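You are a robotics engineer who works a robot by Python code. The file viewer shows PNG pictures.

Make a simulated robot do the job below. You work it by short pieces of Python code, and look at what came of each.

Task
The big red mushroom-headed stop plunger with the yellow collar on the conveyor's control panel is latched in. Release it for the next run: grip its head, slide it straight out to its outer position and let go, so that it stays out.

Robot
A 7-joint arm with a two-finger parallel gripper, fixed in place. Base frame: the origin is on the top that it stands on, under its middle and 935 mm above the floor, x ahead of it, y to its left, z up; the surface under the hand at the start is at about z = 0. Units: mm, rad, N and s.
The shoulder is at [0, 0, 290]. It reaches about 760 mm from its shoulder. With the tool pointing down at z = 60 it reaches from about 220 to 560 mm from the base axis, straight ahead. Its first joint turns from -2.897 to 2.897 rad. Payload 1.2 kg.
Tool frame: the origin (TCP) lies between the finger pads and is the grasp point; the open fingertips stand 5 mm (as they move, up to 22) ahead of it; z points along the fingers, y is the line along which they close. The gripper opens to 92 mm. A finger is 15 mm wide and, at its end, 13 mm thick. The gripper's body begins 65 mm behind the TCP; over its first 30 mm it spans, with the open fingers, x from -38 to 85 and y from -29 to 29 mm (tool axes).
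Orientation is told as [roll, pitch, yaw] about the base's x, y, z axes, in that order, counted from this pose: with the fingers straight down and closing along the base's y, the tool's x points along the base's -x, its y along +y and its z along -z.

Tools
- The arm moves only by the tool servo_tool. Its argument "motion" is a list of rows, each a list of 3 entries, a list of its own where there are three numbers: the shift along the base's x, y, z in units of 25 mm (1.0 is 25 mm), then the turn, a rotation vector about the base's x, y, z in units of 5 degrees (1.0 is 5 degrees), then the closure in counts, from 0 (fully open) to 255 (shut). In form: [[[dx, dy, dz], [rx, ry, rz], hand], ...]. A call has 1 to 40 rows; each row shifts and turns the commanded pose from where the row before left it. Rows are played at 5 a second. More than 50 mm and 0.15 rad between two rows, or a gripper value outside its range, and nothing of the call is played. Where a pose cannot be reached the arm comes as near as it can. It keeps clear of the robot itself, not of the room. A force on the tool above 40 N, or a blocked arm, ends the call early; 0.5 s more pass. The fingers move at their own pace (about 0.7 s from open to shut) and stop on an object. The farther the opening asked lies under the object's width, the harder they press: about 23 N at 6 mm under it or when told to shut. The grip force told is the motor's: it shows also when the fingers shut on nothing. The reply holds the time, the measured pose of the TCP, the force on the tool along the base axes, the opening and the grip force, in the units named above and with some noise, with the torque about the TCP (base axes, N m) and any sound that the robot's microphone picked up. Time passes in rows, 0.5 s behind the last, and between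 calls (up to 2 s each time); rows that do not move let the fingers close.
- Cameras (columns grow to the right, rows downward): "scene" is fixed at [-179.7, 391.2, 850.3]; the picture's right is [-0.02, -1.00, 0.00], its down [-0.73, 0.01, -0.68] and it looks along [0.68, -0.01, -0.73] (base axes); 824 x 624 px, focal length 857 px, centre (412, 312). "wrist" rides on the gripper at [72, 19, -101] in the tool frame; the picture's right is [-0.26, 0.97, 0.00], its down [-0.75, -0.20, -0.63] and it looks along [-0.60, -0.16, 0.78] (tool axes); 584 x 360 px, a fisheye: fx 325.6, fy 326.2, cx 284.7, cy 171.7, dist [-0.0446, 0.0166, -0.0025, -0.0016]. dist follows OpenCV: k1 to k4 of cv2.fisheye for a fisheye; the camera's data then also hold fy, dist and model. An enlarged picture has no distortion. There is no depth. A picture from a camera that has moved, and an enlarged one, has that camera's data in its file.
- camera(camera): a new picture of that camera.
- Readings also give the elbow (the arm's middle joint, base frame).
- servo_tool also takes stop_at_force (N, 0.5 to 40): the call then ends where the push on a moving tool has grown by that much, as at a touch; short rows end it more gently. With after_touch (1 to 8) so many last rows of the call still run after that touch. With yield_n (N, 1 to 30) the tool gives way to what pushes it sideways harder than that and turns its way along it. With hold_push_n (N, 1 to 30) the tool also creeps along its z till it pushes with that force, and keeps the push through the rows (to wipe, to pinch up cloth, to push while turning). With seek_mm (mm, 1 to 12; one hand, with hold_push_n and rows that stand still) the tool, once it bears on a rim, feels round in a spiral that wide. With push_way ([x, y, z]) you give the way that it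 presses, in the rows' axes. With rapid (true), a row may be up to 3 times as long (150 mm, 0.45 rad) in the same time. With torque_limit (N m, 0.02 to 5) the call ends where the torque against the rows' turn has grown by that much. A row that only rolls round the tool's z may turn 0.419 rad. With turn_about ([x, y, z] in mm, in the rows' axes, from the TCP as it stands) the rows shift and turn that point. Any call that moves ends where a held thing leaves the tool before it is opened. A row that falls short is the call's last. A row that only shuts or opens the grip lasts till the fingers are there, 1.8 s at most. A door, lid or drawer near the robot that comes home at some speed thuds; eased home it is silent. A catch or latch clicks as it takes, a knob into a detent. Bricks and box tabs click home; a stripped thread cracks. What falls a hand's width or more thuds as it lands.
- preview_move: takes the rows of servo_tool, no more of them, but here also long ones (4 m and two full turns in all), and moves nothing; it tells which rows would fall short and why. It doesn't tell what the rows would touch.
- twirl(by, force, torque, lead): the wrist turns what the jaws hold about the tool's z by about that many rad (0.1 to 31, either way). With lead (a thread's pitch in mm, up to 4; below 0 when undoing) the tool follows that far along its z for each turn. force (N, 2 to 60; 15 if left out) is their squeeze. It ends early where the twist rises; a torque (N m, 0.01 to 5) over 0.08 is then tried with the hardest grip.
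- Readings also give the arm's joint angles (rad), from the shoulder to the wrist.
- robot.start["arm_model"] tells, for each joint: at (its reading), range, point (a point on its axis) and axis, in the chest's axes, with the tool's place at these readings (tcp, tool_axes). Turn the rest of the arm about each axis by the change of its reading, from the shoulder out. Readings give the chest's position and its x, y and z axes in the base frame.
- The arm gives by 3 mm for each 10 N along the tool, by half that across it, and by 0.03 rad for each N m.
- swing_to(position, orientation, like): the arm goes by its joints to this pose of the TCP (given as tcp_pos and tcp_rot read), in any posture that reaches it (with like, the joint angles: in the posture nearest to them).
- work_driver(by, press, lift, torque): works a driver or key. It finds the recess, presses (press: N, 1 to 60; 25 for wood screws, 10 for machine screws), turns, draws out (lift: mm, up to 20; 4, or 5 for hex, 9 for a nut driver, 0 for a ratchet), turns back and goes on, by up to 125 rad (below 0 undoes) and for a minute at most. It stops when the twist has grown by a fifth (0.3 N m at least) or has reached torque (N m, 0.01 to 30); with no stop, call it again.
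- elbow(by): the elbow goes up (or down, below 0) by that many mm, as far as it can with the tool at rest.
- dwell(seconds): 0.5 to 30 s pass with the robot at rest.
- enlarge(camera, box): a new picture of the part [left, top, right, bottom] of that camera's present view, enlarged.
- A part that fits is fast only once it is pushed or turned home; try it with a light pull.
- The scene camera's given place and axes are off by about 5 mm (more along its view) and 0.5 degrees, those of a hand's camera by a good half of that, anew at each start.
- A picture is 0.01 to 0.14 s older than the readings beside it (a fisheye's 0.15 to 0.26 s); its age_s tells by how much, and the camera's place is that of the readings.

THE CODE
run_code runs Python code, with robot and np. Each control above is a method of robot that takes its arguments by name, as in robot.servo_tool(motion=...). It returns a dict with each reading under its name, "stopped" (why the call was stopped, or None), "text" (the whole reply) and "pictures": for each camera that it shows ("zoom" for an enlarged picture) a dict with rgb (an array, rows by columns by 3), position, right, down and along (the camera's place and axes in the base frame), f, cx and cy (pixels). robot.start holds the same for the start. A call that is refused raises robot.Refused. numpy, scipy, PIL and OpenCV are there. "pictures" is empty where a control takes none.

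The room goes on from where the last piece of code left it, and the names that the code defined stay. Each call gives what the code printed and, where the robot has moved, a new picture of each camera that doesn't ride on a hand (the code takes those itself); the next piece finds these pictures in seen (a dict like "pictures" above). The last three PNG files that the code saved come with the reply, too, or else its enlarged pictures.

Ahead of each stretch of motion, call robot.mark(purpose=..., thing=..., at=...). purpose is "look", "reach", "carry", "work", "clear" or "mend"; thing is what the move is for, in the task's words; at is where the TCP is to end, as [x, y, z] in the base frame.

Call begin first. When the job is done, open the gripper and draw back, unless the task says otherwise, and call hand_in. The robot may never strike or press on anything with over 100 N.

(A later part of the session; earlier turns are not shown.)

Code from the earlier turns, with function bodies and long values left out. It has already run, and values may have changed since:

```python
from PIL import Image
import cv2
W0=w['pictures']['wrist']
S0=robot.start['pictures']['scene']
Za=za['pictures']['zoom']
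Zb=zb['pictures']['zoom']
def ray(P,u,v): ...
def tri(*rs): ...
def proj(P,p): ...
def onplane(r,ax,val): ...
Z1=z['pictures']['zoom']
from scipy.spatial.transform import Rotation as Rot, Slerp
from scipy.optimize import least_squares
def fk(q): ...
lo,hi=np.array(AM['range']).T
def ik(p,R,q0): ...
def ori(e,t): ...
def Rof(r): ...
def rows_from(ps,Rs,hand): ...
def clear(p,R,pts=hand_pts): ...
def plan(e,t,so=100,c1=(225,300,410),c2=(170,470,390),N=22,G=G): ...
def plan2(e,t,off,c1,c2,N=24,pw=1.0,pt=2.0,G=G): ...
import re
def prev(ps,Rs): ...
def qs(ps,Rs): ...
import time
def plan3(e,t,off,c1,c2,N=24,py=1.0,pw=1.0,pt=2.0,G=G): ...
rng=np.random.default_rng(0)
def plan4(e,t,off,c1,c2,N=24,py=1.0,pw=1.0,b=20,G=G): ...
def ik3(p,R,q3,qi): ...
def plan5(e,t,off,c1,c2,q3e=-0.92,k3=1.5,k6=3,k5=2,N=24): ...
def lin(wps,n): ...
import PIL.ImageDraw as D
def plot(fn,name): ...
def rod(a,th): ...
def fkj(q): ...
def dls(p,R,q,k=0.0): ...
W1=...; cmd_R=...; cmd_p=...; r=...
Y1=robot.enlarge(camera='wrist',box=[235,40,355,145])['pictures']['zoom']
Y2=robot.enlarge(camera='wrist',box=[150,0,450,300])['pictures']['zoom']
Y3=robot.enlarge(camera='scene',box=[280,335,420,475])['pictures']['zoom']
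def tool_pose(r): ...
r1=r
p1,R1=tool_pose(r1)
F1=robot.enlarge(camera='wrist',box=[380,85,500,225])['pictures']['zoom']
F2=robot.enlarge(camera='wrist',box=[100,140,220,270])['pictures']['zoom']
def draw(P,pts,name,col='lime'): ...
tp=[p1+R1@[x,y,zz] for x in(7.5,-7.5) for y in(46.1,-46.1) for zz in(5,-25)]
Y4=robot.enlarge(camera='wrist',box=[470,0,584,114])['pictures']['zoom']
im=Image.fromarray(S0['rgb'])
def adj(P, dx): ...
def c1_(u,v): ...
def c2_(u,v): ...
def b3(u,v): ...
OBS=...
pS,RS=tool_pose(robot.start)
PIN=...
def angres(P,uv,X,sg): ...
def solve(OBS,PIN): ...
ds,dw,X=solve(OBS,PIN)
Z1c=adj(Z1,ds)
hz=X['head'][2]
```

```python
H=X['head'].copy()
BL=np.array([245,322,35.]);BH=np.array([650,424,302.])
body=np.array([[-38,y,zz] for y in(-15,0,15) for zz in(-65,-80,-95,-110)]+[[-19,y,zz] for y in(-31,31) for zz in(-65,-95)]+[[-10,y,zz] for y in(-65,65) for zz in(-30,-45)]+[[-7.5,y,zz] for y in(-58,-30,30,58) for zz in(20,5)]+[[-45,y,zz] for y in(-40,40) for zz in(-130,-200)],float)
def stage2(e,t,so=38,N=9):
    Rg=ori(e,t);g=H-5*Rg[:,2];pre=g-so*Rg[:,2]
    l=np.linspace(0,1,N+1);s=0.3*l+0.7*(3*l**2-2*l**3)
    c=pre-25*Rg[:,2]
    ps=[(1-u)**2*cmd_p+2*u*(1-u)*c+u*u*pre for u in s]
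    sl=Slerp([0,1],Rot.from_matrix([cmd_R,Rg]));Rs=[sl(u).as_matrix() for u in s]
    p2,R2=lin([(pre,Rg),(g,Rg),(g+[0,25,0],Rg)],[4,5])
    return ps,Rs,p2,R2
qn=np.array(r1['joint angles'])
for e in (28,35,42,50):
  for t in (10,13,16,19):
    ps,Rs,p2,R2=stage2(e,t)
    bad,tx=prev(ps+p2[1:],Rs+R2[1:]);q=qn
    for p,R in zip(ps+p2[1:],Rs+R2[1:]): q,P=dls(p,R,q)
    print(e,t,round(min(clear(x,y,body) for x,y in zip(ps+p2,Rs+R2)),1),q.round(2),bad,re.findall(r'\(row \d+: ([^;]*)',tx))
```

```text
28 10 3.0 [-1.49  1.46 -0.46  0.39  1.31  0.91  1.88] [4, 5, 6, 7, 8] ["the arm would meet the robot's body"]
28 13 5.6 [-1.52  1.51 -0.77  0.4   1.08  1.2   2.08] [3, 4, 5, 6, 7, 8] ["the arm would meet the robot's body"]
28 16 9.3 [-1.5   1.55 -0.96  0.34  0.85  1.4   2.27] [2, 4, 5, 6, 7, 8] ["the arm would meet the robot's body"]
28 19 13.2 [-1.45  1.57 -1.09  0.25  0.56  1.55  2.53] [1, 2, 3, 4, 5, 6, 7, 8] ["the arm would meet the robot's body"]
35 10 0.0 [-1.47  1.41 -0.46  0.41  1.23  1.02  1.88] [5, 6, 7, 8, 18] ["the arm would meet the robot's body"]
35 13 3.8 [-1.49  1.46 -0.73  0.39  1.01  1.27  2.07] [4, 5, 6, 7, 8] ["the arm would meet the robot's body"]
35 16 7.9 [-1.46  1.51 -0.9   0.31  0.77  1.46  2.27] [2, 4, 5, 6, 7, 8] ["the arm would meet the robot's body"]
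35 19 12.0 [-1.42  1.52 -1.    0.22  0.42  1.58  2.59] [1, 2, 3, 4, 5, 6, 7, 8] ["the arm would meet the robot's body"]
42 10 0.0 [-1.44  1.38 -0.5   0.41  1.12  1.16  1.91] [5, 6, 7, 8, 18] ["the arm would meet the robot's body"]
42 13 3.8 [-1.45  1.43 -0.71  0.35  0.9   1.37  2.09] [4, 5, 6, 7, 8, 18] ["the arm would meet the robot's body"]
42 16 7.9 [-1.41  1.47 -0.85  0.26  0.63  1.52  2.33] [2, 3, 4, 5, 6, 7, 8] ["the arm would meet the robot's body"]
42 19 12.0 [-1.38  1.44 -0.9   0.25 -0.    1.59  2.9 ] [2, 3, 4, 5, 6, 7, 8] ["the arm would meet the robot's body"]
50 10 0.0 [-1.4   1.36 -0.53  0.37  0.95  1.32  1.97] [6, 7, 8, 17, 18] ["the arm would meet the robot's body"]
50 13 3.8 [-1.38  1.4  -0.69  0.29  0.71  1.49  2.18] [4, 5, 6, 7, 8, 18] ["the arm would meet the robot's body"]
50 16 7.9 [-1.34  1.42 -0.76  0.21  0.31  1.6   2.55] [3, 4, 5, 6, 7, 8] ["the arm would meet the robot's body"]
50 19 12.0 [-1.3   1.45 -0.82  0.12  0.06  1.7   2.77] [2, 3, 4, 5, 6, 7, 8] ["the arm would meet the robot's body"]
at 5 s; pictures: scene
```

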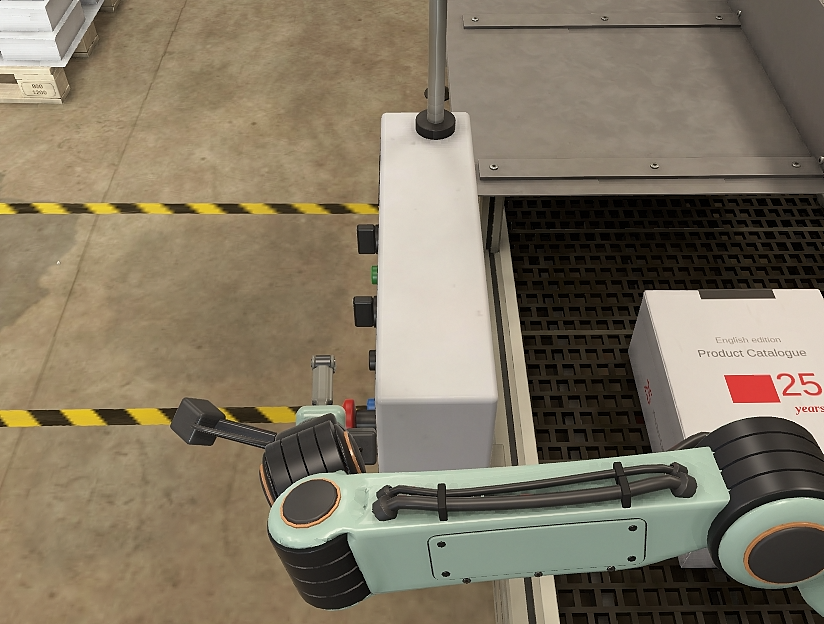

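```python
def stage2b(e,t,so=30,N=10,pe=1.,pt=1.,co=(0,0,0),sb=5):
    Rg=ori(e,t);g=H-sb*Rg[:,2];pre=g-so*Rg[:,2]
    l=np.linspace(0,1,N+1);s=0.3*l+0.7*(3*l**2-2*l**3)
    c=0.5*(pre+cmd_p)+np.array(co)
    ps=[(1-u)**2*cmd_p+2*u*(1-u)*c+u*u*pre for u in s]
    Rs=[ori(48+(e-48)*u**pe,-3+(t+3)*u**pt) for u in s]
    p2,R2=lin([(pre,Rg),(g,Rg),(g+[0,25,0],Rg)],[3,5])
    return ps,Rs,p2,R2
print(np.abs(ori(48,-3)-cmd_R).max())
for e,t in ((38,16),(44,16),(50,16)):
  for so in (30,):
   for pe,pt in ((1,1),(2,1.5),(2,2.5)):
    for co in ((0,0,0),(20,5,0),(20,5,20)):
      ps,Rs,p2,R2=stage2b(e,t,so=so,pe=pe,pt=pt,co=co)
      bad,tx=prev(ps+p2[1:],Rs+R2[1:])
      print(e,t,so,pe,pt,co,round(min(clear(x,y,body) for x,y in zip(ps,Rs)),1),bad,re.findall(r'\(row \d+: ([^;]*;[^;]*)',tx))
```

```text
2.220446049250313e-16
38 16 30 1 1 (0, 0, 0) 22.1 [3, 4, 5, 6, 7, 8, 9] ["the arm would meet the robot's body; short by 10.0 mm and 0.035 rad"]
38 16 30 1 1 (20, 5, 0) 22.1 [3, 4, 5, 6, 7, 8, 9, 10, 18] ["the arm would meet the robot's body; short by 9.0 mm and 0.035 rad"]
38 16 30 1 1 (20, 5, 20) 22.1 [2, 3, 4, 5, 6, 7, 8, 9] ["the arm would meet the robot's body; short by 6.0 mm and 0.017 rad"]
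38 16 30 2 1.5 (0, 0, 0) 22.1 [5, 6, 7, 8, 9, 10, 18] ["the arm would meet the robot's body; short by 11.0 mm and 0.035 rad"]
38 16 30 2 1.5 (20, 5, 0) 19.9 [5, 6, 7, 8, 9, 10] ["the arm would meet the robot's body; short by 14.0 mm and 0.052 rad"]
38 16 30 2 1.5 (20, 5, 20) 19.9 [4, 5, 6, 7, 8, 9, 10] ["the arm would meet the robot's body; short by 9.0 mm and 0.035 rad"]
38 16 30 2 2.5 (0, 0, 0) 22.1 [6, 7, 8, 9, 10] ["the arm would meet the robot's body; short by 12.0 mm and 0.052 rad"]
38 16 30 2 2.5 (20, 5, 0) 17.3 [7, 8, 9, 10] ["the arm would meet the robot's body; short by 10.0 mm and 0.07 rad"]
38 16 30 2 2.5 (20, 5, 20) 17.3 [6, 7, 8, 9, 10] ["the arm would meet the robot's body; short by 13.0 mm and 0.052 rad"]
44 16 30 1 1 (0, 0, 0) 18.8 [3, 4, 5, 6, 7, 8, 9] ["the arm would meet the robot's body; short by 7.0 mm and 0.035 rad"]
44 16 30 1 1 (20, 5, 0) 18.0 [4, 5, 6, 7, 8, 9, 10, 18] ["the arm would meet the robot's body; short by 13.0 mm and 0.035 rad"]
44 16 30 1 1 (20, 5, 20) 18.0 [3, 4, 5, 6, 7, 8, 9, 18] ["the arm would meet the robot's body; short by 9.0 mm and 0.035 rad"]
44 16 30 2 1.5 (0, 0, 0) 18.5 [5, 6, 7, 8, 9, 10, 18] ["the arm would meet the robot's body; short by 10.0 mm and 0.035 rad"]
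44 16 30 2 1.5 (20, 5, 0) 15.5 [5, 6, 7, 8, 9, 10] ["the arm would meet the robot's body; short by 12.0 mm and 0.035 rad"]
44 16 30 2 1.5 (20, 5, 20) 15.6 [5, 6, 7, 8, 9, 10] ["the arm would meet the robot's body; short by 13.0 mm and 0.052 rad"]
44 16 30 2 2.5 (0, 0, 0) 16.9 [7, 8, 9, 10, 18] ["the arm would meet the robot's body; short by 9.0 mm and 0.052 rad"]
44 16 30 2 2.5 (20, 5, 0) 12.5 [7, 8, 9, 10] ["the arm would meet the robot's body; short by 10.0 mm and 0.07 rad"]
44 16 30 2 2.5 (20, 5, 20) 12.5 [7, 8, 9, 10, 18] ["the arm would meet the robot's body; short by 12.0 mm and 0.07 rad"]
50 16 30 1 1 (0, 0, 0) 15.1 [3, 4, 5, 6, 7, 8, 9, 10, 18] ["the arm would meet the robot's body; short by 5.0 mm and 0.017 rad"]
50 16 30 1 1 (20, 5, 0) 13.8 [4, 5, 6, 7, 8, 9, 10, 18] ["the arm would meet the robot's body; short by 11.0 mm and 0.035 rad"]
50 16 30 1 1 (20, 5, 20) 14.5 [3, 4, 5, 6, 7, 8, 9, 18] ["the arm would meet the robot's body; short by 7.0 mm and 0.035 rad"]
50 16 30 2 1.5 (0, 0, 0) 13.9 [5, 6, 7, 8, 9, 10, 18] ["the arm would meet the robot's body; short by 13.0 mm and 0.052 rad"]
50 16 30 2 1.5 (20, 5, 0) 11.7 [5, 6, 7, 8, 9, 10, 18] ["the arm would meet the robot's body; short by 10.0 mm and 0.035 rad"]
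50 16 30 2 1.5 (20, 5, 20) 13.0 [5, 6, 7, 8, 9, 10, 18] ["the arm would meet the robot's body; short by 11.0 mm and 0.035 rad"]
50 16 30 2 2.5 (0, 0, 0) 11.5 [7, 8, 9, 10, 18] ["the arm would meet the robot's body; short by 9.0 mm and 0.052 rad"]
50 16 30 2 2.5 (20, 5, 0) 8.1 [7, 8, 9, 10, 18] ["the arm would meet the robot's body; short by 10.0 mm and 0.052 rad"]
50 16 30 2 2.5 (20, 5, 20) 9.3 [7, 8, 9, 10, 17, 18] ["the arm would meet the robot's body; short by 12.0 mm and 0.052 rad"]
at 5 s; pictures: scene
```

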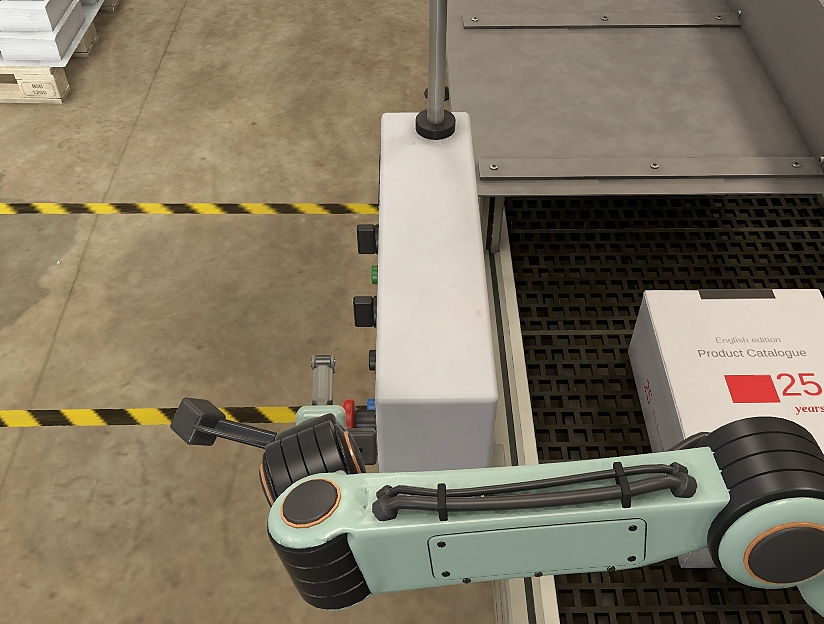

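```python
pf,Rf,_=fk(qn);print('model error',(pf-p1).round(1),Rot.from_matrix(Rf@R1.T).as_rotvec().round(3))
fing=np.array([[x,y,zz] for x in(-8,8) for y in(-60,-53,-46,46,53,60) for zz in(6,-10,-25,-40)],float)
def headclear(p,R,pts=fing):
    P=p+pts@R.T-H
    rad=np.hypot(P[:,0],P[:,2])
    return np.hypot(np.maximum(0,rad-21),np.maximum(0,P[:,1]-10)).min()
for e,t in ((35,16),(40,16)):
  for q3 in (-0.5,-0.75,-1.0):
    Rg=ori(e,t);g=H-5*Rg[:,2];pre=g-38*Rg[:,2]
    qe,err=ik3(pre,Rg,q3,np.array([-1.5,1.3,-0.7,0.6,0.9,1.2,2.1]))
    qg,eg=ik3(g,Rg,q3,qe);qp,ep=ik3(g+[0,20,0],Rg,q3,qg)
    P=[fk(qn+(qe-qn)*u) for u in np.linspace(0,1,11)]
    dev=max(np.linalg.norm(np.cross(x[0]-p1,(pre-p1)/np.linalg.norm(pre-p1))) for x in P)
    print(e,t,qe.round(2),round(err,1),'elbow',P[-1][2][3].round(),'panel',round(min(clear(x[0],x[1],body) for x in P)),'head',round(min(headclear(x[0],x[1]) for x in P)),'dev',round(dev))
    print('      grasp',qg.round(2),round(eg,1),'pulled',qp.round(2),round(ep,1))
print([x[0].round().tolist() for x in P])
```

```text
model error [-0.4 -0.8  0.3] [ 0.003 -0.002  0.   ]
35 16 [-1.56  1.32 -0.5   0.57  1.32  1.06  1.85] 7.4 elbow [ 17. 288. 335.] panel 6 head 32 dev 19
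      grasp [-1.5   1.37 -0.5   0.54  1.25  1.05  1.9 ] 1.3 pulled [-1.5   1.38 -0.5   0.52  1.19  1.05  1.94] 12.9
35 16 [-1.64  1.3  -0.75  0.72  0.88  1.23  2.23] 0.0 elbow [  1. 286. 346.] panel 15 head 30 dev 9
      grasp [-1.62  1.28 -0.75  0.86  0.66  1.12  2.44] 0.0 pulled [-1.53  1.41 -0.75  0.53  0.88  1.26  2.2 ] 3.6
35 16 [-1.73  1.26 -1.    0.91  0.17  1.23  2.82] 0.0 elbow [-20. 282. 363.] panel 24 head 13 dev 19
      grasp [-1.68  1.29 -1.    0.96  0.11  1.14  2.87] 0.0 pulled [-1.61  1.35 -1.    0.74  0.08  1.26  2.9 ] 0.0
40 16 [-1.54  1.28 -0.5   0.59  1.24  1.13  1.86] 8.6 elbow [ 22. 285. 347.] panel 8 head 33 dev 17
      grasp [-1.48  1.34 -0.5   0.56  1.17  1.12  1.91] 1.9 pulled [-1.48  1.34 -0.5   0.53  1.12  1.11  1.96] 13.3
40 16 [-1.62  1.26 -0.75  0.73  0.74  1.28  2.29] 0.0 elbow [  8. 283. 358.] panel 14 head 30 dev 3
      grasp [-1.59  1.24 -0.75  0.86  0.53  1.16  2.49] 0.0 pulled [-1.5   1.39 -0.75  0.51  0.75  1.33  2.26] 2.3
40 16 [-1.68  1.22 -1.    0.88 -0.03  1.27  2.93] 0.0 elbow [ -6. 279. 373.] panel 24 head 18 dev 28
      grasp [-1.64  1.25 -1.    0.92 -0.06  1.18  2.95] 0.0 pulled [-1.58  1.31 -1.    0.74 -0.11  1.27  3.  ] 3.9
[[223.0, 459.0, 290.0], [233.0, 470.0, 269.0], [242.0, 478.0, 251.0], [250.0, 484.0, 235.0], [256.0, 487.0, 222.0], [262.0, 487.0, 213.0], [267.0, 485.0, 207.0], [270.0, 481.0, 204.0], [272.0, 476.0, 206.0], [272.0, 469.0, 212.0], [270.0, 461.0, 222.0]]
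at 5 s; pictures: none, as the robot has not moved
```

```python
for q5,q6,q2,q4 in ((-0.7,0.3,0.9,0.9),(-0.3,0.6,1.25,0.7),(0.3,0.8,1.25,0.7)):
    qa=qn.copy();qa[[1,2,3,4,5]]=q2,0,q4,q5,q6;qa[0]=-1.2
    Q=[qn+(qa-qn)*i/16 for i in range(17)]+[qa-np.eye(7)[0]*0.05*i for i in range(1,24)]
    P=[fk(q) for q in Q];ps=[cmd_p]+[x[0] for x in P[1:]];Rs=[cmd_R]+[x[1] for x in P[1:]]
    bad,tx=prev(ps,Rs);print(q5,q6,[round(float(Q[b][0]),2) for b in bad][:4],tx[:260])
```

```text
-0.7 0.3 [-1.65, -1.75, -1.8, -1.85] would fall short: row 25, 27, 28, 29, 30, 31, 32, 33, 35, 38, 39 (row 25: the arm would meet the robot's body; short by 11.0 mm and 0.017 rad; another posture of the arm reaches the last pose)
-0.3 0.6 [-1.45, -1.5, -1.55, -1.6] would fall short: row 21, 22, 23, 24, 25, 26, 30, 34, 35, 36, 38, 39 (row 21: the arm would meet the robot's body; short by 7.0 mm and 0.017 rad; no clear posture reaches the last pose from here)
0.3 0.8 [-1.4, -1.45, -1.5, -1.55] would fall short: row 20, 21, 22, 23, 24, 25, 26, 35, 38, 39 (row 20: the arm would meet the robot's body; short by 16.0 mm and 0.017 rad; no clear posture reaches the last pose from here; it does with the tool turned by [0.157, 0.192, 0.07] rad about the base
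at 5 s; pictures: scene
```

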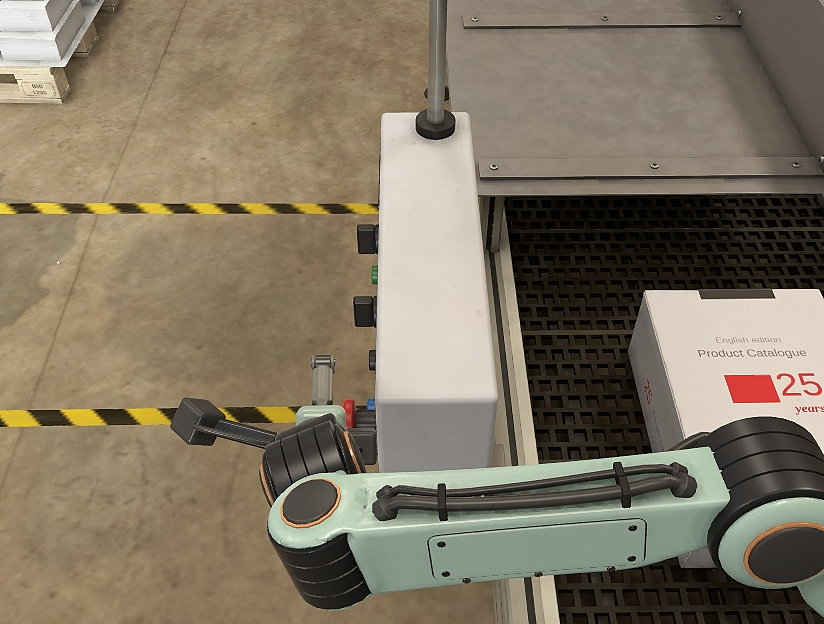

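```python
for q2 in (0.4,0.8,1.1,1.3,1.5,1.7,1.95):
    qa=qn.copy();qa[:6]=-1.15,q2,0,0.2,0,0.0
    Q=[qn+(qa-qn)*i/14 for i in range(15)]+[qa-np.eye(7)[0]*0.045*i for i in range(1,26)]
    P=[fk(q) for q in Q];ps=[cmd_p]+[x[0] for x in P[1:]];Rs=[cmd_R]+[x[1] for x in P[1:]]
    bad,tx=prev(ps,Rs);b=[i for i in bad if i>14]
    print(q2,''.join('X' if i in bad else '.' for i in range(1,15)),''.join('X' if i in bad else '.' for i in range(15,40)),round(Q[b[0]][0],2) if b else None,re.findall(r'\(row \d+: ([^;]*;[^;]*)',tx))
```

```text
0.4 .............. ....XXXXXXXXXXXXXXXXXXXXX -1.38 ["the arm would meet the robot's body; short by 17.0 mm and 0.035 rad"]
0.8 .............. ....X.....XX..XX.XXXX...X -1.38 ["the arm would meet the robot's body; short by 24.0 mm and 0.035 rad"]
1.1 .............. ....X....XX..XXX..XXX..XX -1.38 ["the arm would meet the robot's body; short by 18.0 mm and 0.035 rad"]
1.3 .............. ....X.X..XXX.XXX..X.XX.XX -1.38 ["the arm would meet the robot's body; short by 11.0 mm and 0.017 rad"]
1.5 .............. .....X.....XXX.X.XX.XX.XX -1.42 ["the arm would meet the robot's body; short by 35.0 mm and 0.052 rad"]
1.7 .............. .....X....XX.XXX..XXX.XXX -1.42 ["the arm would meet the robot's body; short by 23.0 mm and 0.035 rad"]
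1.95 .............. .....X.....XXX.X..X.X.XXX -1.42 ["the arm would meet the robot's body; short by 31.0 mm and 0.052 rad"]
at 5 s; pictures: scene
```

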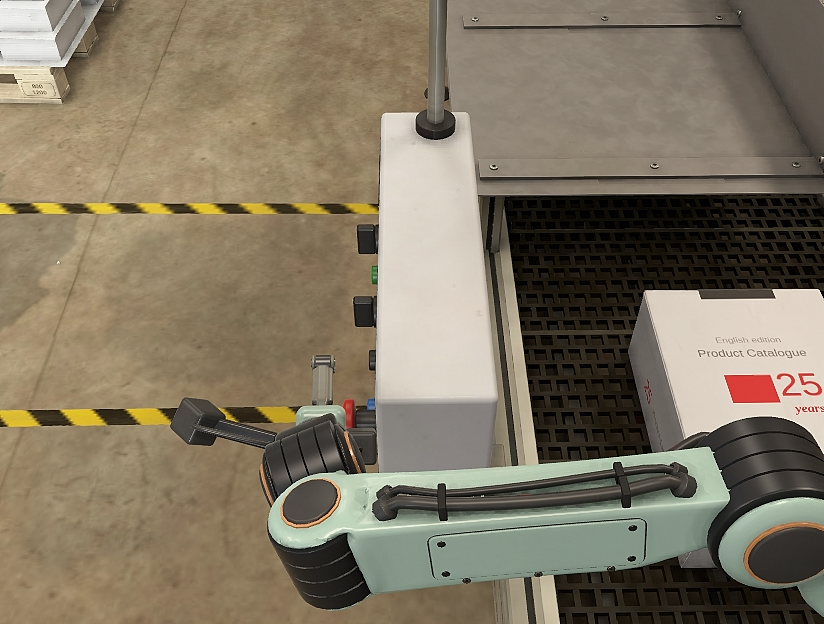

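```python
lo2=lo.copy();lo2[0]=-1.345
def ikb(p,R,qi,lo_=lo2,hi_=hi):
    def f(q):
        pp,RR,_,_=fkj(q);return np.r_[pp-p,200*Rot.from_matrix(RR@R.T).as_rotvec()]
    def jac(q):
        J=fkj(q)[3];return np.r_[J[:3]*1000,J[3:]*200]
    s=least_squares(f,np.clip(qi,lo_+1e-3,hi_-1e-3),jac=jac,bounds=(lo_,hi_),max_nfev=80)
    return s.x,np.linalg.norm(s.fun)
seeds=[np.array([-1.3,1.1,0.2,0.8,1.3,0.8,1.9]),np.array([-1.34,1.3,-0.7,0.4,0.6,1.5,2.3]),np.array([-1.3,1.3,-0.3,0.4,1.1,1.3,1.8])]
def best(p,R): return min((ikb(p,R,s) for s in seeds),key=lambda x:x[1])
for e in (30,40,50,60,70):
  for t in (4,8,12,16):
    Rg=ori(e,t);g=H+[0,3,0]-3*Rg[:,2]
    o=[best(p,Rg) for p in (g-25*Rg[:,2],g,g+[0,10,0],g+[0,20,0])]
    print(e,t,'clr',round(clear(g,Rg,body),1),[round(float(x[1]),1) for x in o],o[1][0].round(2),o[2][0].round(2))
```

```text
30 4 clr 0.0 [0.0, 1.6, 0.0, 0.9] [-1.25  1.13  0.37  0.97  1.43  0.14  2.01] [-1.3   1.15  0.29  0.91  1.39  0.2   1.99]
30 8 clr 0.0 [5.5, 0.0, 1.2, 6.1] [-1.32  1.2   0.27  0.81  1.47  0.24  1.93] [-1.34  1.25  0.23  0.68  1.47  0.28  1.87]
30 12 clr 5.1 [17.5, 8.2, 12.9, 15.6] [-1.34  1.23  0.19  0.75  1.47  0.33  1.9 ] [-1.34  1.25  0.2   0.69  1.47  0.32  1.86]
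30 16 clr 10.5 [27.6, 9.8, 10.4, 9.0] [-1.34  1.64 -1.13  0.03  1.14  1.66  1.95] [-1.34  1.63 -1.1   0.03  0.88  1.64  2.19]
40 4 clr 0.0 [2.2, 0.0, 0.0, 0.0] [-1.28  1.04  0.18  1.02  1.22  0.43  2.03] [-1.19  1.16  0.53  0.78  1.46  0.19  1.8 ]
40 8 clr 0.0 [0.0, 0.0, 0.0, 5.0] [-1.26  1.18  0.35  0.71  1.47  0.35  1.78] [-1.33  1.27  0.21  0.51  1.47  0.48  1.69]
40 12 clr 5.1 [11.4, 3.4, 3.5, 1.6] [-1.34  1.58 -0.9   0.04  1.34  1.59  1.66] [-1.34  1.57 -0.89  0.04  1.16  1.58  1.84]
40 16 clr 10.3 [10.9, 1.1, 1.2, 0.2] [-1.34  1.59 -1.01  0.04  1.13  1.7   1.87] [-1.34  1.57 -0.98  0.03  0.9   1.67  2.09]
50 4 clr 0.0 [0.0, 0.0, 0.0, 0.0] [-1.12  1.11  0.56  0.79  1.43  0.35  1.73] [-1.26  1.09  0.15  0.81  1.2   0.66  1.87]
50 8 clr 0.0 [0.0, 0.0, 0.0, 0.0] [-1.27  1.23  0.25  0.5   1.47  0.62  1.59] [-1.34  1.46 -0.48  0.13  1.36  1.34  1.56]
50 12 clr 5.1 [0.8, 0.0, 0.0, 0.0] [-1.33  1.5  -0.74  0.1   1.27  1.58  1.64] [-1.33  1.49 -0.74  0.11  1.08  1.58  1.83]
50 16 clr 10.3 [0.0, 0.0, 0.0, 0.0] [-1.34  1.49 -0.82  0.14  1.    1.66  1.89] [-1.33  1.48 -0.79  0.15  0.76  1.64  2.13]
60 4 clr 0.0 [0.0, 0.0, 0.0, 0.0] [-1.16  1.17  0.44  0.52  1.45  0.64  1.51] [-1.24  1.16  0.09  0.57  1.22  0.93  1.69]
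60 8 clr 0.0 [0.0, 0.0, 0.0, 0.0] [-1.3   1.19 -0.13  0.54  1.17  1.11  1.72] [-1.33  1.21 -0.28  0.55  0.95  1.22  1.91]
60 12 clr 5.1 [0.0, 0.0, 0.0, 0.0] [-1.34  1.28 -0.43  0.45  0.95  1.39  1.89] [-1.34  1.3  -0.5   0.41  0.73  1.45  2.09]
60 16 clr 10.3 [0.0, 0.0, 0.0, 5.0] [-1.32  1.35 -0.61  0.32  0.68  1.58  2.12] [-1.31  1.29 -0.61  0.39  0.08  1.55  2.67]
70 4 clr 0.0 [0.0, 0.0, 0.0, 0.0] [-1.22  1.01 -0.14  0.83  0.6   1.16  2.16] [-1.23  1.23 -0.16  0.4   1.01  1.34  1.76]
70 8 clr 0.0 [0.0, 0.0, 0.0, 0.0] [-1.24  1.31 -0.36  0.28  0.97  1.54  1.77] [-1.23  1.32 -0.39  0.25  0.74  1.57  1.99]
70 12 clr 5.1 [0.0, 0.0, 0.0, 5.9] [-1.26  1.21 -0.4   0.49  0.44  1.5   2.27] [-1.2   1.27 -0.42  0.32 -0.02  1.6   2.69]
70 16 clr 10.3 [6.6, 1.7, 8.2, 14.7] [-1.18  1.33 -0.45  0.21 -0.    1.7   2.67] [-1.19  1.33 -0.45  0.21 -0.    1.68  2.67]
at 5 s; pictures: none, as the robot has not moved
```

```python
print(onplane(ray(Z1c,445,348),0,247))
BH=np.array([650,421.5,302.])
def stage2c(e,t,so=25,N=10,pe=0.7,pt=1.3,co=(0,0,0),sb=2,dy=2,py=3):
    Rg=ori(e,t);g=H+[0,dy,0]-sb*Rg[:,2];pre=g-so*Rg[:,2]
    l=np.linspace(0,1,N+1);s=0.3*l+0.7*(3*l**2-2*l**3)
    c=0.5*(pre+cmd_p)+np.array(co)
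    ps=[(1-u)**2*cmd_p+2*u*(1-u)*c+u*u*pre for u in s]
    Rs=[ori(48+(e-48)*u**pe,-3+(t+3)*u**pt) for u in s]
    p2,R2=lin([(pre,Rg),(g,Rg),(g+[0,24,0],Rg)],[5,12])
    return ps,Rs,p2,R2
for e,t in ((52,12),(55,12),(58,12),(61,12),(55,14),(58,14)):
   for pe,pt,co in ((1,1,(0,0,0)),(1,1.5,(5,3,0)),(1,2.2,(5,3,0))):
      ps,Rs,p2,R2=stage2c(e,t,pe=pe,pt=pt,co=co)
      bad,tx=prev(ps+p2[1:],Rs+R2[1:])
      print(e,t,pe,pt,co,round(min(clear(x,y,body) for x,y in zip(ps,Rs)),1),round(min(clear(x,y,body) for x,y in zip(p2,R2)),1),bad,re.findall(r'\(row \d+: (.*)',tx))
```

```text
[247.  421.2 269.6]
52 12 1 1 (0, 0, 0) 9.4 6.4 [5, 6, 7, 8, 9, 10] ["the arm would meet the robot's body; short by 4.0 mm and 0.017 rad; another posture of the arm reaches the last pose)"]
52 12 1 1.5 (5, 3, 0) 8.4 6.4 [6, 7, 8, 9, 10] ["the arm would meet the robot's body; short by 5.0 mm and 0.017 rad; another posture of the arm reaches the last pose)"]
52 12 1 2.2 (5, 3, 0) 6.4 6.4 [8, 9, 10] ["the arm would meet the robot's body; short by 8.0 mm and 0.035 rad; another posture of the arm reaches the last pose)"]
55 12 1 1 (0, 0, 0) 8.4 6.4 [5, 6, 7, 8, 9, 10] ["the arm would meet the robot's body; short by 4.0 mm and 0.017 rad; another posture of the arm reaches the last pose)"]
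55 12 1 1.5 (5, 3, 0) 7.1 6.4 [7, 8, 9, 10] ["the arm would meet the robot's body; short by 11.0 mm and 0.052 rad; another posture of the arm reaches the last pose)"]
55 12 1 2.2 (5, 3, 0) 4.9 6.4 [8, 9, 10] ["the arm would meet the robot's body; short by 9.0 mm and 0.052 rad; another posture of the arm reaches the last pose)"]
58 12 1 1 (0, 0, 0) 7.7 6.4 [5, 6, 7, 8, 9, 10] ["the arm would meet the robot's body; short by 4.0 mm and 0.017 rad; another posture of the arm reaches the last pose)"]
58 12 1 1.5 (5, 3, 0) 7.0 6.4 [7, 8, 9, 10] ["the arm would meet the robot's body; short by 11.0 mm and 0.052 rad; another posture of the arm reaches the last pose)"]
58 12 1 2.2 (5, 3, 0) 4.9 6.4 [8, 9, 10] ["the arm would meet the robot's body; short by 10.0 mm and 0.052 rad; another posture of the arm reaches the last pose)"]
61 12 1 1 (0, 0, 0) 7.7 6.4 [5, 6, 7, 8, 9, 10] ["the arm would meet the robot's body; short by 4.0 mm and 0.017 rad; another posture of the arm reaches the last pose)"]
61 12 1 1.5 (5, 3, 0) 7.0 6.4 [6, 7, 8, 9, 10] ["the arm would meet the robot's body; short by 4.0 mm and 0.017 rad; another posture of the arm reaches the last pose)"]
61 12 1 2.2 (5, 3, 0) 4.9 6.4 [8, 9, 10] ["the arm would meet the robot's body; short by 10.0 mm and 0.052 rad; another posture of the arm reaches the last pose)"]
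55 14 1 1 (0, 0, 0) 10.9 9.0 [4, 5, 6, 7, 8, 9, 10] ["the arm would meet the robot's body; short by 11.0 mm and 0.035 rad; another posture of the arm reaches the last pose)"]
55 14 1 1.5 (5, 3, 0) 9.4 9.0 [6, 7, 8, 9, 10] ["the arm would meet the robot's body; short by 13.0 mm and 0.052 rad; another posture of the arm reaches the last pose)"]
55 14 1 2.2 (5, 3, 0) 7.0 9.0 [7, 8, 9, 10] ["the arm would meet the robot's body; short by 10.0 mm and 0.052 rad; another posture of the arm reaches the last pose)"]
58 14 1 1 (0, 0, 0) 10.2 9.0 [4, 5, 6, 7, 8, 9, 10] ["the arm would meet the robot's body; short by 9.0 mm and 0.035 rad; another posture of the arm reaches the last pose)"]
58 14 1 1.5 (5, 3, 0) 9.3 9.0 [6, 7, 8, 9, 10] ["the arm would meet the robot's body; short by 11.0 mm and 0.052 rad; another posture of the arm reaches the last pose)"]
58 14 1 2.2 (5, 3, 0) 6.9 9.0 [7, 8, 9, 10] ["the arm would meet the robot's body; short by 10.0 mm and 0.052 rad; another posture of the arm reaches the last pose)"]
at 5 s; pictures: scene
```

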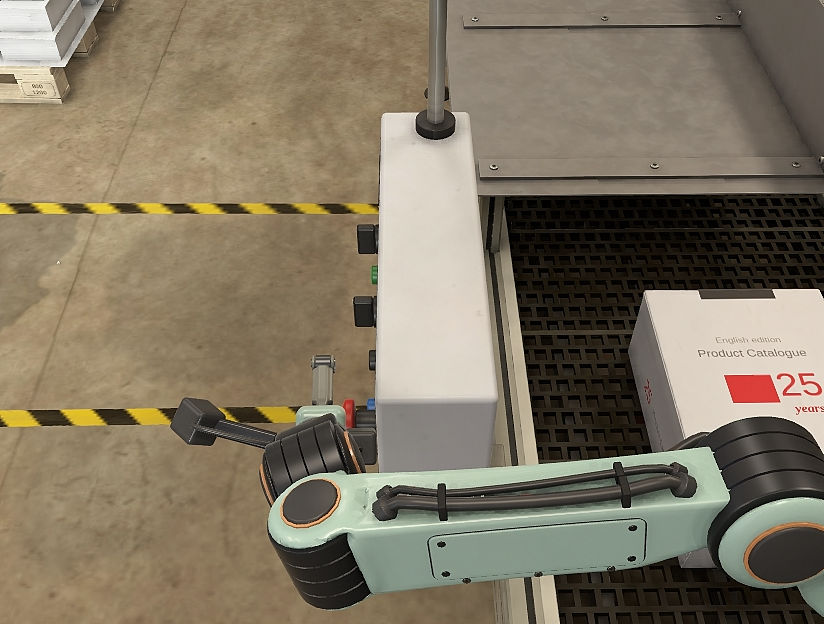

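```python
def stage2d(e,t,so=25,N=12,be=5,pe=0.5,pt=1.3,co=(0,0,0),sb=2,dy=2):
    Rg=ori(e,t);g=H+[0,dy,0]-sb*Rg[:,2];pre=g-so*Rg[:,2]
    l=np.linspace(0,1,N+1);s=0.3*l+0.7*(3*l**2-2*l**3)
    c=0.5*(pre+cmd_p)+np.array(co)
    ps=[(1-u)**2*cmd_p+2*u*(1-u)*c+u*u*pre for u in s]
    Rs=[ori(48+(e-48)*(1-(1-u)**(1/pe))+be*4*u*(1-u),-3+(t+3)*u**pt) for u in s]
    p2,R2=lin([(pre,Rg),(g,Rg),(g+[0,20,0],Rg)],[5,10])
    return ps,Rs,p2,R2
res=[];t0=time.time()
while time.time()-t0<70:
    a=dict(e=round(rng.uniform(57,66)),t=round(rng.uniform(11,14)),so=25,be=round(rng.uniform(0,10)),pe=float(rng.choice([.35,.5,.7])),pt=float(rng.choice([1,1.3,1.7])),co=(round(rng.uniform(0,35)),round(rng.uniform(0,14)),round(rng.uniform(-15,20))))
    ps,Rs,p2,R2=stage2d(**a)
    c=min(clear(x,y,body) for x,y in zip(ps,Rs))
    if c<6.5: continue
    bad,tx=prev(ps+p2[1:],Rs+R2[1:])
    res.append((len(bad),round(c,1),a,bad,re.findall(r'\(row \d+: ([^;]*;[^;]*)',tx)))
res.sort(key=lambda r:(r[0],-r[1]));print(len(res))
for x in res[:25]: print(x)
```

```text
180
(0, np.float64(10.2), {'e': 63, 't': 13, 'so': 25, 'be': 7, 'pe': 0.35, 'pt': 1.7, 'co': (1, 12, -2)}, [], [])
(0, np.float64(9.9), {'e': 64, 't': 12, 'so': 25, 'be': 8, 'pe': 0.7, 'pt': 1.7, 'co': (14, 11, 14)}, [], [])
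(0, np.float64(9.6), {'e': 65, 't': 12, 'so': 25, 'be': 9, 'pe': 0.5, 'pt': 1.7, 'co': (1, 10, 13)}, [], [])
(0, np.float64(9.6), {'e': 65, 't': 12, 'so': 25, 'be': 9, 'pe': 0.35, 'pt': 1.7, 'co': (2, 13, -3)}, [], [])
(0, np.float64(9.6), {'e': 64, 't': 12, 'so': 25, 'be': 8, 'pe': 0.35, 'pt': 1.7, 'co': (13, 13, -1)}, [], [])
(0, np.float64(9.6), {'e': 64, 't': 12, 'so': 25, 'be': 9, 'pe': 0.35, 'pt': 1.7, 'co': (24, 13, 0)}, [], [])
(0, np.float64(9.1), {'e': 66, 't': 12, 'so': 25, 'be': 1, 'pe': 0.7, 'pt': 1.7, 'co': (30, 10, 13)}, [], [])
(0, np.float64(9.0), {'e': 63, 't': 14, 'so': 25, 'be': 10, 'pe': 0.5, 'pt': 1.7, 'co': (18, 2, 17)}, [], [])
(0, np.float64(9.0), {'e': 65, 't': 12, 'so': 25, 'be': 4, 'pe': 0.35, 'pt': 1.7, 'co': (3, 8, 18)}, [], [])
(0, np.float64(9.0), {'e': 65, 't': 11, 'so': 25, 'be': 0, 'pe': 0.35, 'pt': 1.3, 'co': (26, 12, -5)}, [], [])
(0, np.float64(8.9), {'e': 63, 't': 12, 'so': 25, 'be': 8, 'pe': 0.5, 'pt': 1.3, 'co': (14, 5, 9)}, [], [])
(0, np.float64(8.6), {'e': 62, 't': 12, 'so': 25, 'be': 8, 'pe': 0.7, 'pt': 1.7, 'co': (14, 8, 13)}, [], [])
(0, np.float64(8.6), {'e': 65, 't': 11, 'so': 25, 'be': 8, 'pe': 0.7, 'pt': 1.3, 'co': (24, 9, 3)}, [], [])
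(0, np.float64(8.1), {'e': 65, 't': 13, 'so': 25, 'be': 10, 'pe': 0.35, 'pt': 1.3, 'co': (34, 7, -13)}, [], [])
(0, np.float64(7.6), {'e': 63, 't': 13, 'so': 25, 'be': 4, 'pe': 0.35, 'pt': 1.7, 'co': (26, 4, 10)}, [], [])
(0, np.float64(7.4), {'e': 63, 't': 12, 'so': 25, 'be': 10, 'pe': 0.7, 'pt': 1.7, 'co': (18, 11, -13)}, [], [])
(0, np.float64(7.3), {'e': 65, 't': 11, 'so': 25, 'be': 5, 'pe': 0.35, 'pt': 1.3, 'co': (9, 3, 19)}, [], [])
(0, np.float64(7.2), {'e': 66, 't': 11, 'so': 25, 'be': 7, 'pe': 0.7, 'pt': 1.3, 'co': (11, 8, -10)}, [], [])
(0, np.float64(7.0), {'e': 63, 't': 13, 'so': 25, 'be': 3, 'pe': 0.5, 'pt': 1.7, 'co': (31, 4, 2)}, [], [])
(1, np.float64(13.0), {'e': 64, 't': 14, 'so': 25, 'be': 10, 'pe': 0.5, 'pt': 1.3, 'co': (27, 14, -10)}, [26], ['the arm is stretched; short by 3.0 mm and 0.0 rad'])
(1, np.float64(12.4), {'e': 64, 't': 14, 'so': 25, 'be': 10, 'pe': 0.35, 'pt': 1.7, 'co': (5, 11, 13)}, [26], ['the arm is stretched; short by 4.0 mm and 0.0 rad'])
(1, np.float64(12.0), {'e': 63, 't': 14, 'so': 25, 'be': 8, 'pe': 0.35, 'pt': 1.7, 'co': (2, 14, -3)}, [27], ['the arm is stretched; short by 3.0 mm and 0.0 rad'])
(1, np.float64(10.8), {'e': 65, 't': 13, 'so': 25, 'be': 5, 'pe': 0.7, 'pt': 1.7, 'co': (24, 12, 10)}, [27], ['the arm is stretched; short by 4.0 mm and 0.0 rad'])
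(1, np.float64(10.4), {'e': 64, 't': 12, 'so': 25, 'be': 9, 'pe': 0.35, 'pt': 1.0, 'co': (29, 9, -5)}, [4], ["the arm would meet the robot's body; short by 4.0 mm and 0.035 rad"])
(1, np.float64(9.9), {'e': 61, 't': 12, 'so': 25, 'be': 6, 'pe': 0.5, 'pt': 1.7, 'co': (31, 12, 14)}, [10], ["the arm would meet the robot's body; short by 7.0 mm and 0.035 rad"])
at 5 s; pictures: scene
```

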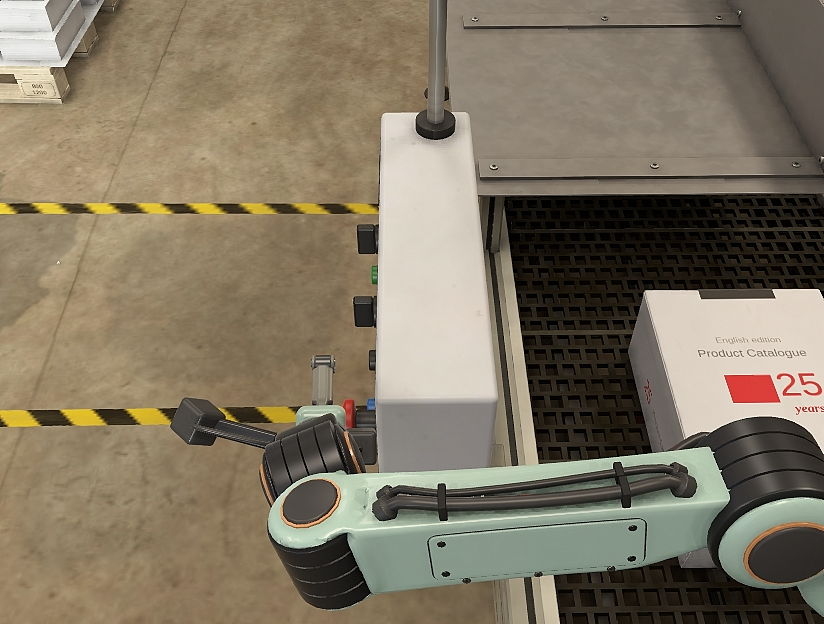

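```python
print('selector',tri(ray(adj(Y2,dw),421,67),ray(adj(S0,ds),354,311)))
ps,Rs,p2,R2=stage2d(63,13,so=27,be=7,pe=.35,pt=1.7,co=(3,12,-2))
f70=fing-np.c_[0*fing[:,0],np.sign(fing[:,1])*10,-8+0*fing[:,0]]
print([ (p.round().tolist(),round(clear(p,R,body)),round(headclear(p,R,f70))) for p,R in zip(ps,Rs)])
bad,tx=prev(ps+p2[1:],Rs+R2[1:]);print(bad,tx)
if not bad:
    rows=rows_from(ps,Rs,np.linspace(5,50,len(ps)-1))
    print(max(np.linalg.norm(r[1])*5*np.pi/180 for r in rows))
    robot.mark(purpose='reach',thing='red stop plunger',at=ps[-1].round(1).tolist())
    r2=robot.servo_tool(motion=rows);print(r2['text'])
    cmd_p,cmd_R=ps[-1].copy(),Rs[-1].copy();print(cmd_p,Rot.from_matrix(Rof(r2)@cmd_R.T).as_rotvec())
    W2=robot.camera(camera='wrist')['pictures']['wrist']
    Image.fromarray(W2['rgb']).resize((1752,1080),Image.LANCZOS).save('w2.png')
    u,v=proj(adj(W2,dw),H);print(u,v)
    V1=robot.enlarge(camera='wrist',box=[int(u-110),int(v-80),int(u+110),int(v+140)])['pictures']['zoom']
    draw(adj(V1,dw),[H+[21*np.cos(a),dy,21*np.sin(a)] for a in np.linspace(0,6.28,25) for dy in(-3.7,3.7)],'v1.png')
```

```text
selector (array([474.4, 452.6, 163.4]), [0.1, 0.1])
[([223.0, 459.0, 289.0], 30, 92), ([226.0, 460.0, 286.0], 31, 89), ([230.0, 461.0, 282.0], 32, 80), ([236.0, 462.0, 276.0], 34, 70), ([243.0, 463.0, 269.0], 35, 59), ([250.0, 464.0, 261.0], 27, 48), ([257.0, 464.0, 254.0], 19, 39), ([265.0, 464.0, 246.0], 12, 31), ([271.0, 463.0, 239.0], 11, 25), ([278.0, 462.0, 232.0], 12, 21), ([283.0, 460.0, 227.0], 13, 19), ([286.0, 459.0, 223.0], 13, 18), ([289.0, 458.0, 220.0], 14, 18)]
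[] every row is in reach
0.07581274598993948
time: 8.2
tcp_pos: [289.2, 458.5, 220.5]
tcp_rot: [0.483, -0.203, -1.673]
force: [-0.1, 0.4, -0.2]
moment: [-0.01, 0.01, 0.03]
finger_gap: 73.7
gripper_force: 0.0
joint angles: [-1.333, 1.279, -0.559, 0.354, 0.73, 1.59, 2.044]
elbow: [83.0, 276.4, 349.3]
joints allow a turn about the tool's z of: [0.873, 0.0]
chest position: [0.8, 0.4, 290.3]
chest axes: [[1.0, 0.0, 0.0], [0.0, 1.0, 0.0], [0.0, 0.0, 1.0]]
[288.79352167 457.64994746 220.2809241 ] [-0.00131295 -0.00102463  0.00246393]
288.73483269769036 119.92791150643933
at 8 s; pictures: scene, w2.png, v1.png
```

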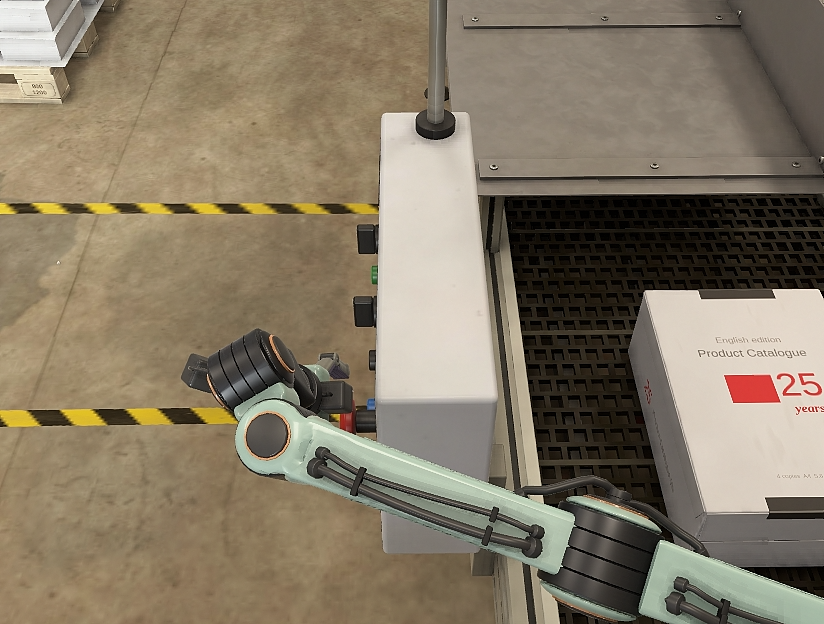

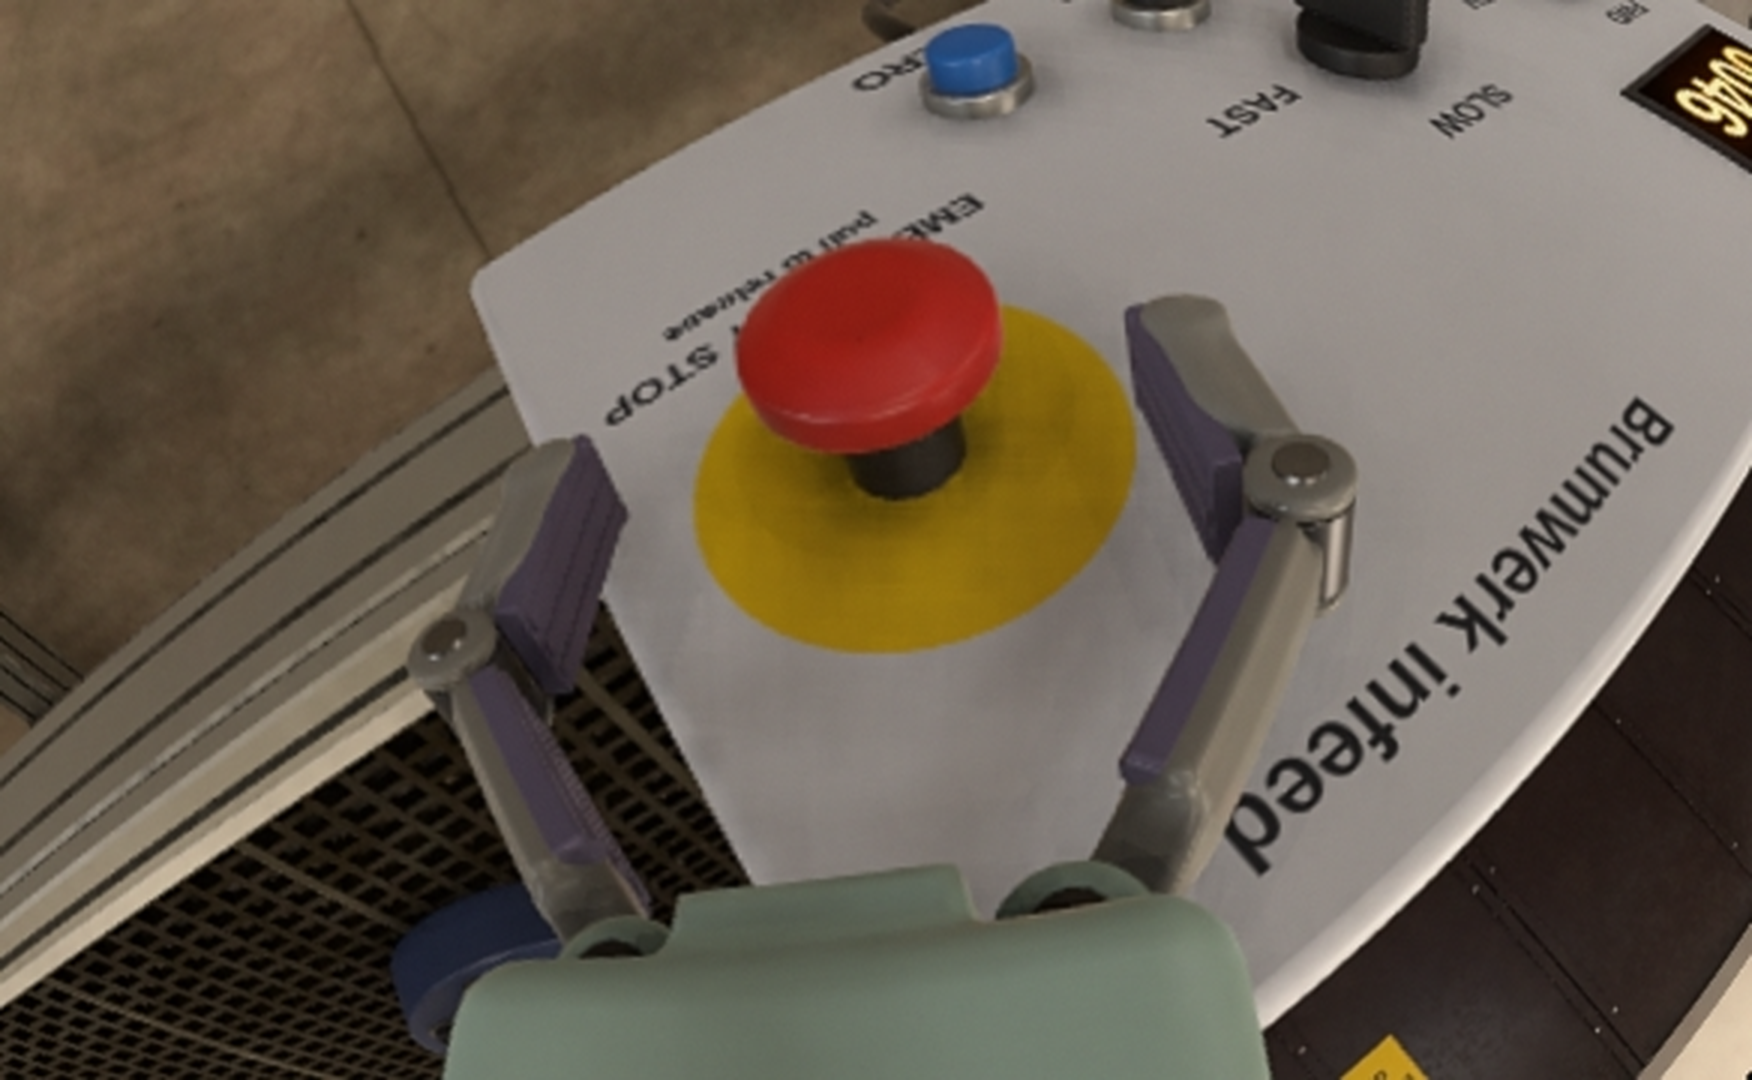

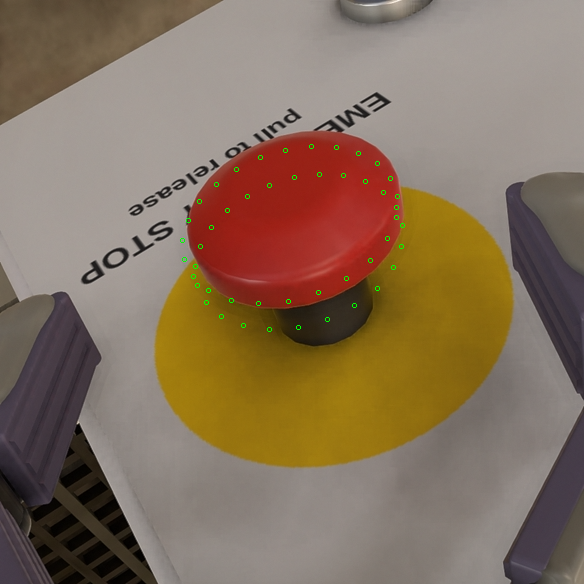

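```python
V1=robot.enlarge(camera='wrist',box=[178,39,398,259])['pictures']['zoom']
print(V1['position'],W2['position'])
def contour(P,kind):
    hsv=cv2.cvtColor(P['rgb'],cv2.COLOR_RGB2HSV).astype(int);h,s_,v=hsv[...,0],hsv[...,1],hsv[...,2]
    red=((h<7)|(h>172))&(s_>110)&(v>55);yel=(h>15)&(h<30)&(s_>170)&(v>60)
    m=(red if kind=='r' else yel).astype(np.uint8)
    m=cv2.morphologyEx(m,cv2.MORPH_OPEN,np.ones((3,3)))
    c=max(cv2.findContours(m,cv2.RETR_EXTERNAL,cv2.CHAIN_APPROX_NONE)[0],key=cv2.contourArea)[:,0].astype(float)
    if kind=='y':
        hull=cv2.convexHull(c.astype(np.float32))
        dr=cv2.distanceTransform((~red).astype(np.uint8),cv2.DIST_L2,3)
        c=np.array([p for p in c if abs(cv2.pointPolygonTest(hull,tuple(p),True))<1.2 and dr[int(p[1]),int(p[0])]>8])
    return c
CR=[(P,contour(P,'r')) for P in (Y1,V1)];CY=[(P,contour(P,'y')) for P in (Y1,V1)]
CS=contour(Z1,'r')
ang=np.linspace(0,2*np.pi,72,endpoint=False);dirs=np.c_[np.cos(ang),np.sin(ang)][::2]
def projN(P,Xs):
    r_=Xs-P['position'];zz=r_@P['along'];return np.c_[P['cx']+P['f']*(r_@P['right'])/zz,P['cy']+P['f']*(r_@P['down'])/zz]
ring=np.c_[np.cos(ang),0*ang,np.sin(ang)]
prof=[(-5.9,.55),(-4.0,.96),(-3.0,1.),(2.7,1.),(3.9,.96),(8.6,.62),(9.5,.3)]
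def headpts(c,r_): return np.concatenate([c+ring*r_*k+[0,dy*r_/21,0] for dy,k in prof])
def f(x,full=True):
    c=x[:3];r_,yf,ry=x[3:6];d_w=x[6:12];d_s=x[12:18];o=[(d_w-dw)/[1.5,1.5,2.5,.004,.004,.004],(d_s-ds)/[2,2,5,.003,.003,.004]]
    for P,C,d_ in [(a,b,d_w) for a,b in CR]+[(Z1,CS,d_s)]:
        uv=projN(adj(P,d_),headpts(c,r_));o.append(((uv@dirs.T).max(0)-((C@dirs.T).max(0)+.5))/3)
    for P,C in CY:
        Q=adj(P,d_w);C=C[::12]
        D_=np.outer((C[:,0]-Q['cx'])/Q['f'],Q['right'])+np.outer((C[:,1]-Q['cy'])/Q['f'],Q['down'])+Q['along']
        Xs=Q['position']+D_*((yf-Q['position'][1])/D_[:,1])[:,None]
        o.append((np.hypot(Xs[:,0]-c[0],Xs[:,2]-c[2])-ry)/0.7)
    return np.concatenate(o)
s=least_squares(f,np.r_[H,21,421,45,dw,ds],x_scale='jac');print(s.cost,s.x.round(3));print(np.sqrt(np.diag(np.linalg.inv(s.jac.T@s.jac)))[:6].round(2))
H2=s.x[:3];dw2=s.x[6:12];ds2=s.x[12:18]
p2_,R2_=tool_pose(r2);print('head in tool frame',R2_.T@(H2-p2_))
draw(adj(V1,dw2),list(headpts(H2,s.x[3])[::3])+list(H2*[1,0,1]+[0,s.x[4],0]+ring[::2]*s.x[5]),'v1.png')
draw(adj(Y1,dw2),list(headpts(H2,s.x[3])[::3])+list(H2*[1,0,1]+[0,s.x[4],0]+ring[::2]*s.x[5]),'y1.png')
```

```text
[268.4 550.  302.2] [268.4 550.  302.2]
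13.065868514769328 [ 3.04900e+02  4.50854e+02  1.91180e+02  2.08150e+01  4.23231e+02
  3.96640e+01 -3.26000e-01  7.12000e-01  1.73200e+00  4.00000e-03
 -4.00000e-03 -5.00000e-03 -4.21900e+00 -2.68300e+00  1.33000e+00
  8.00000e-03 -5.00000e-03 -1.00000e-03]
[1.17 1.35 0.83 0.11 1.28 0.23]
head in tool frame [2.96823871e-02 6.22978045e-01 3.41206783e+01]
at 8 s; pictures: v1.png, y1.png
```

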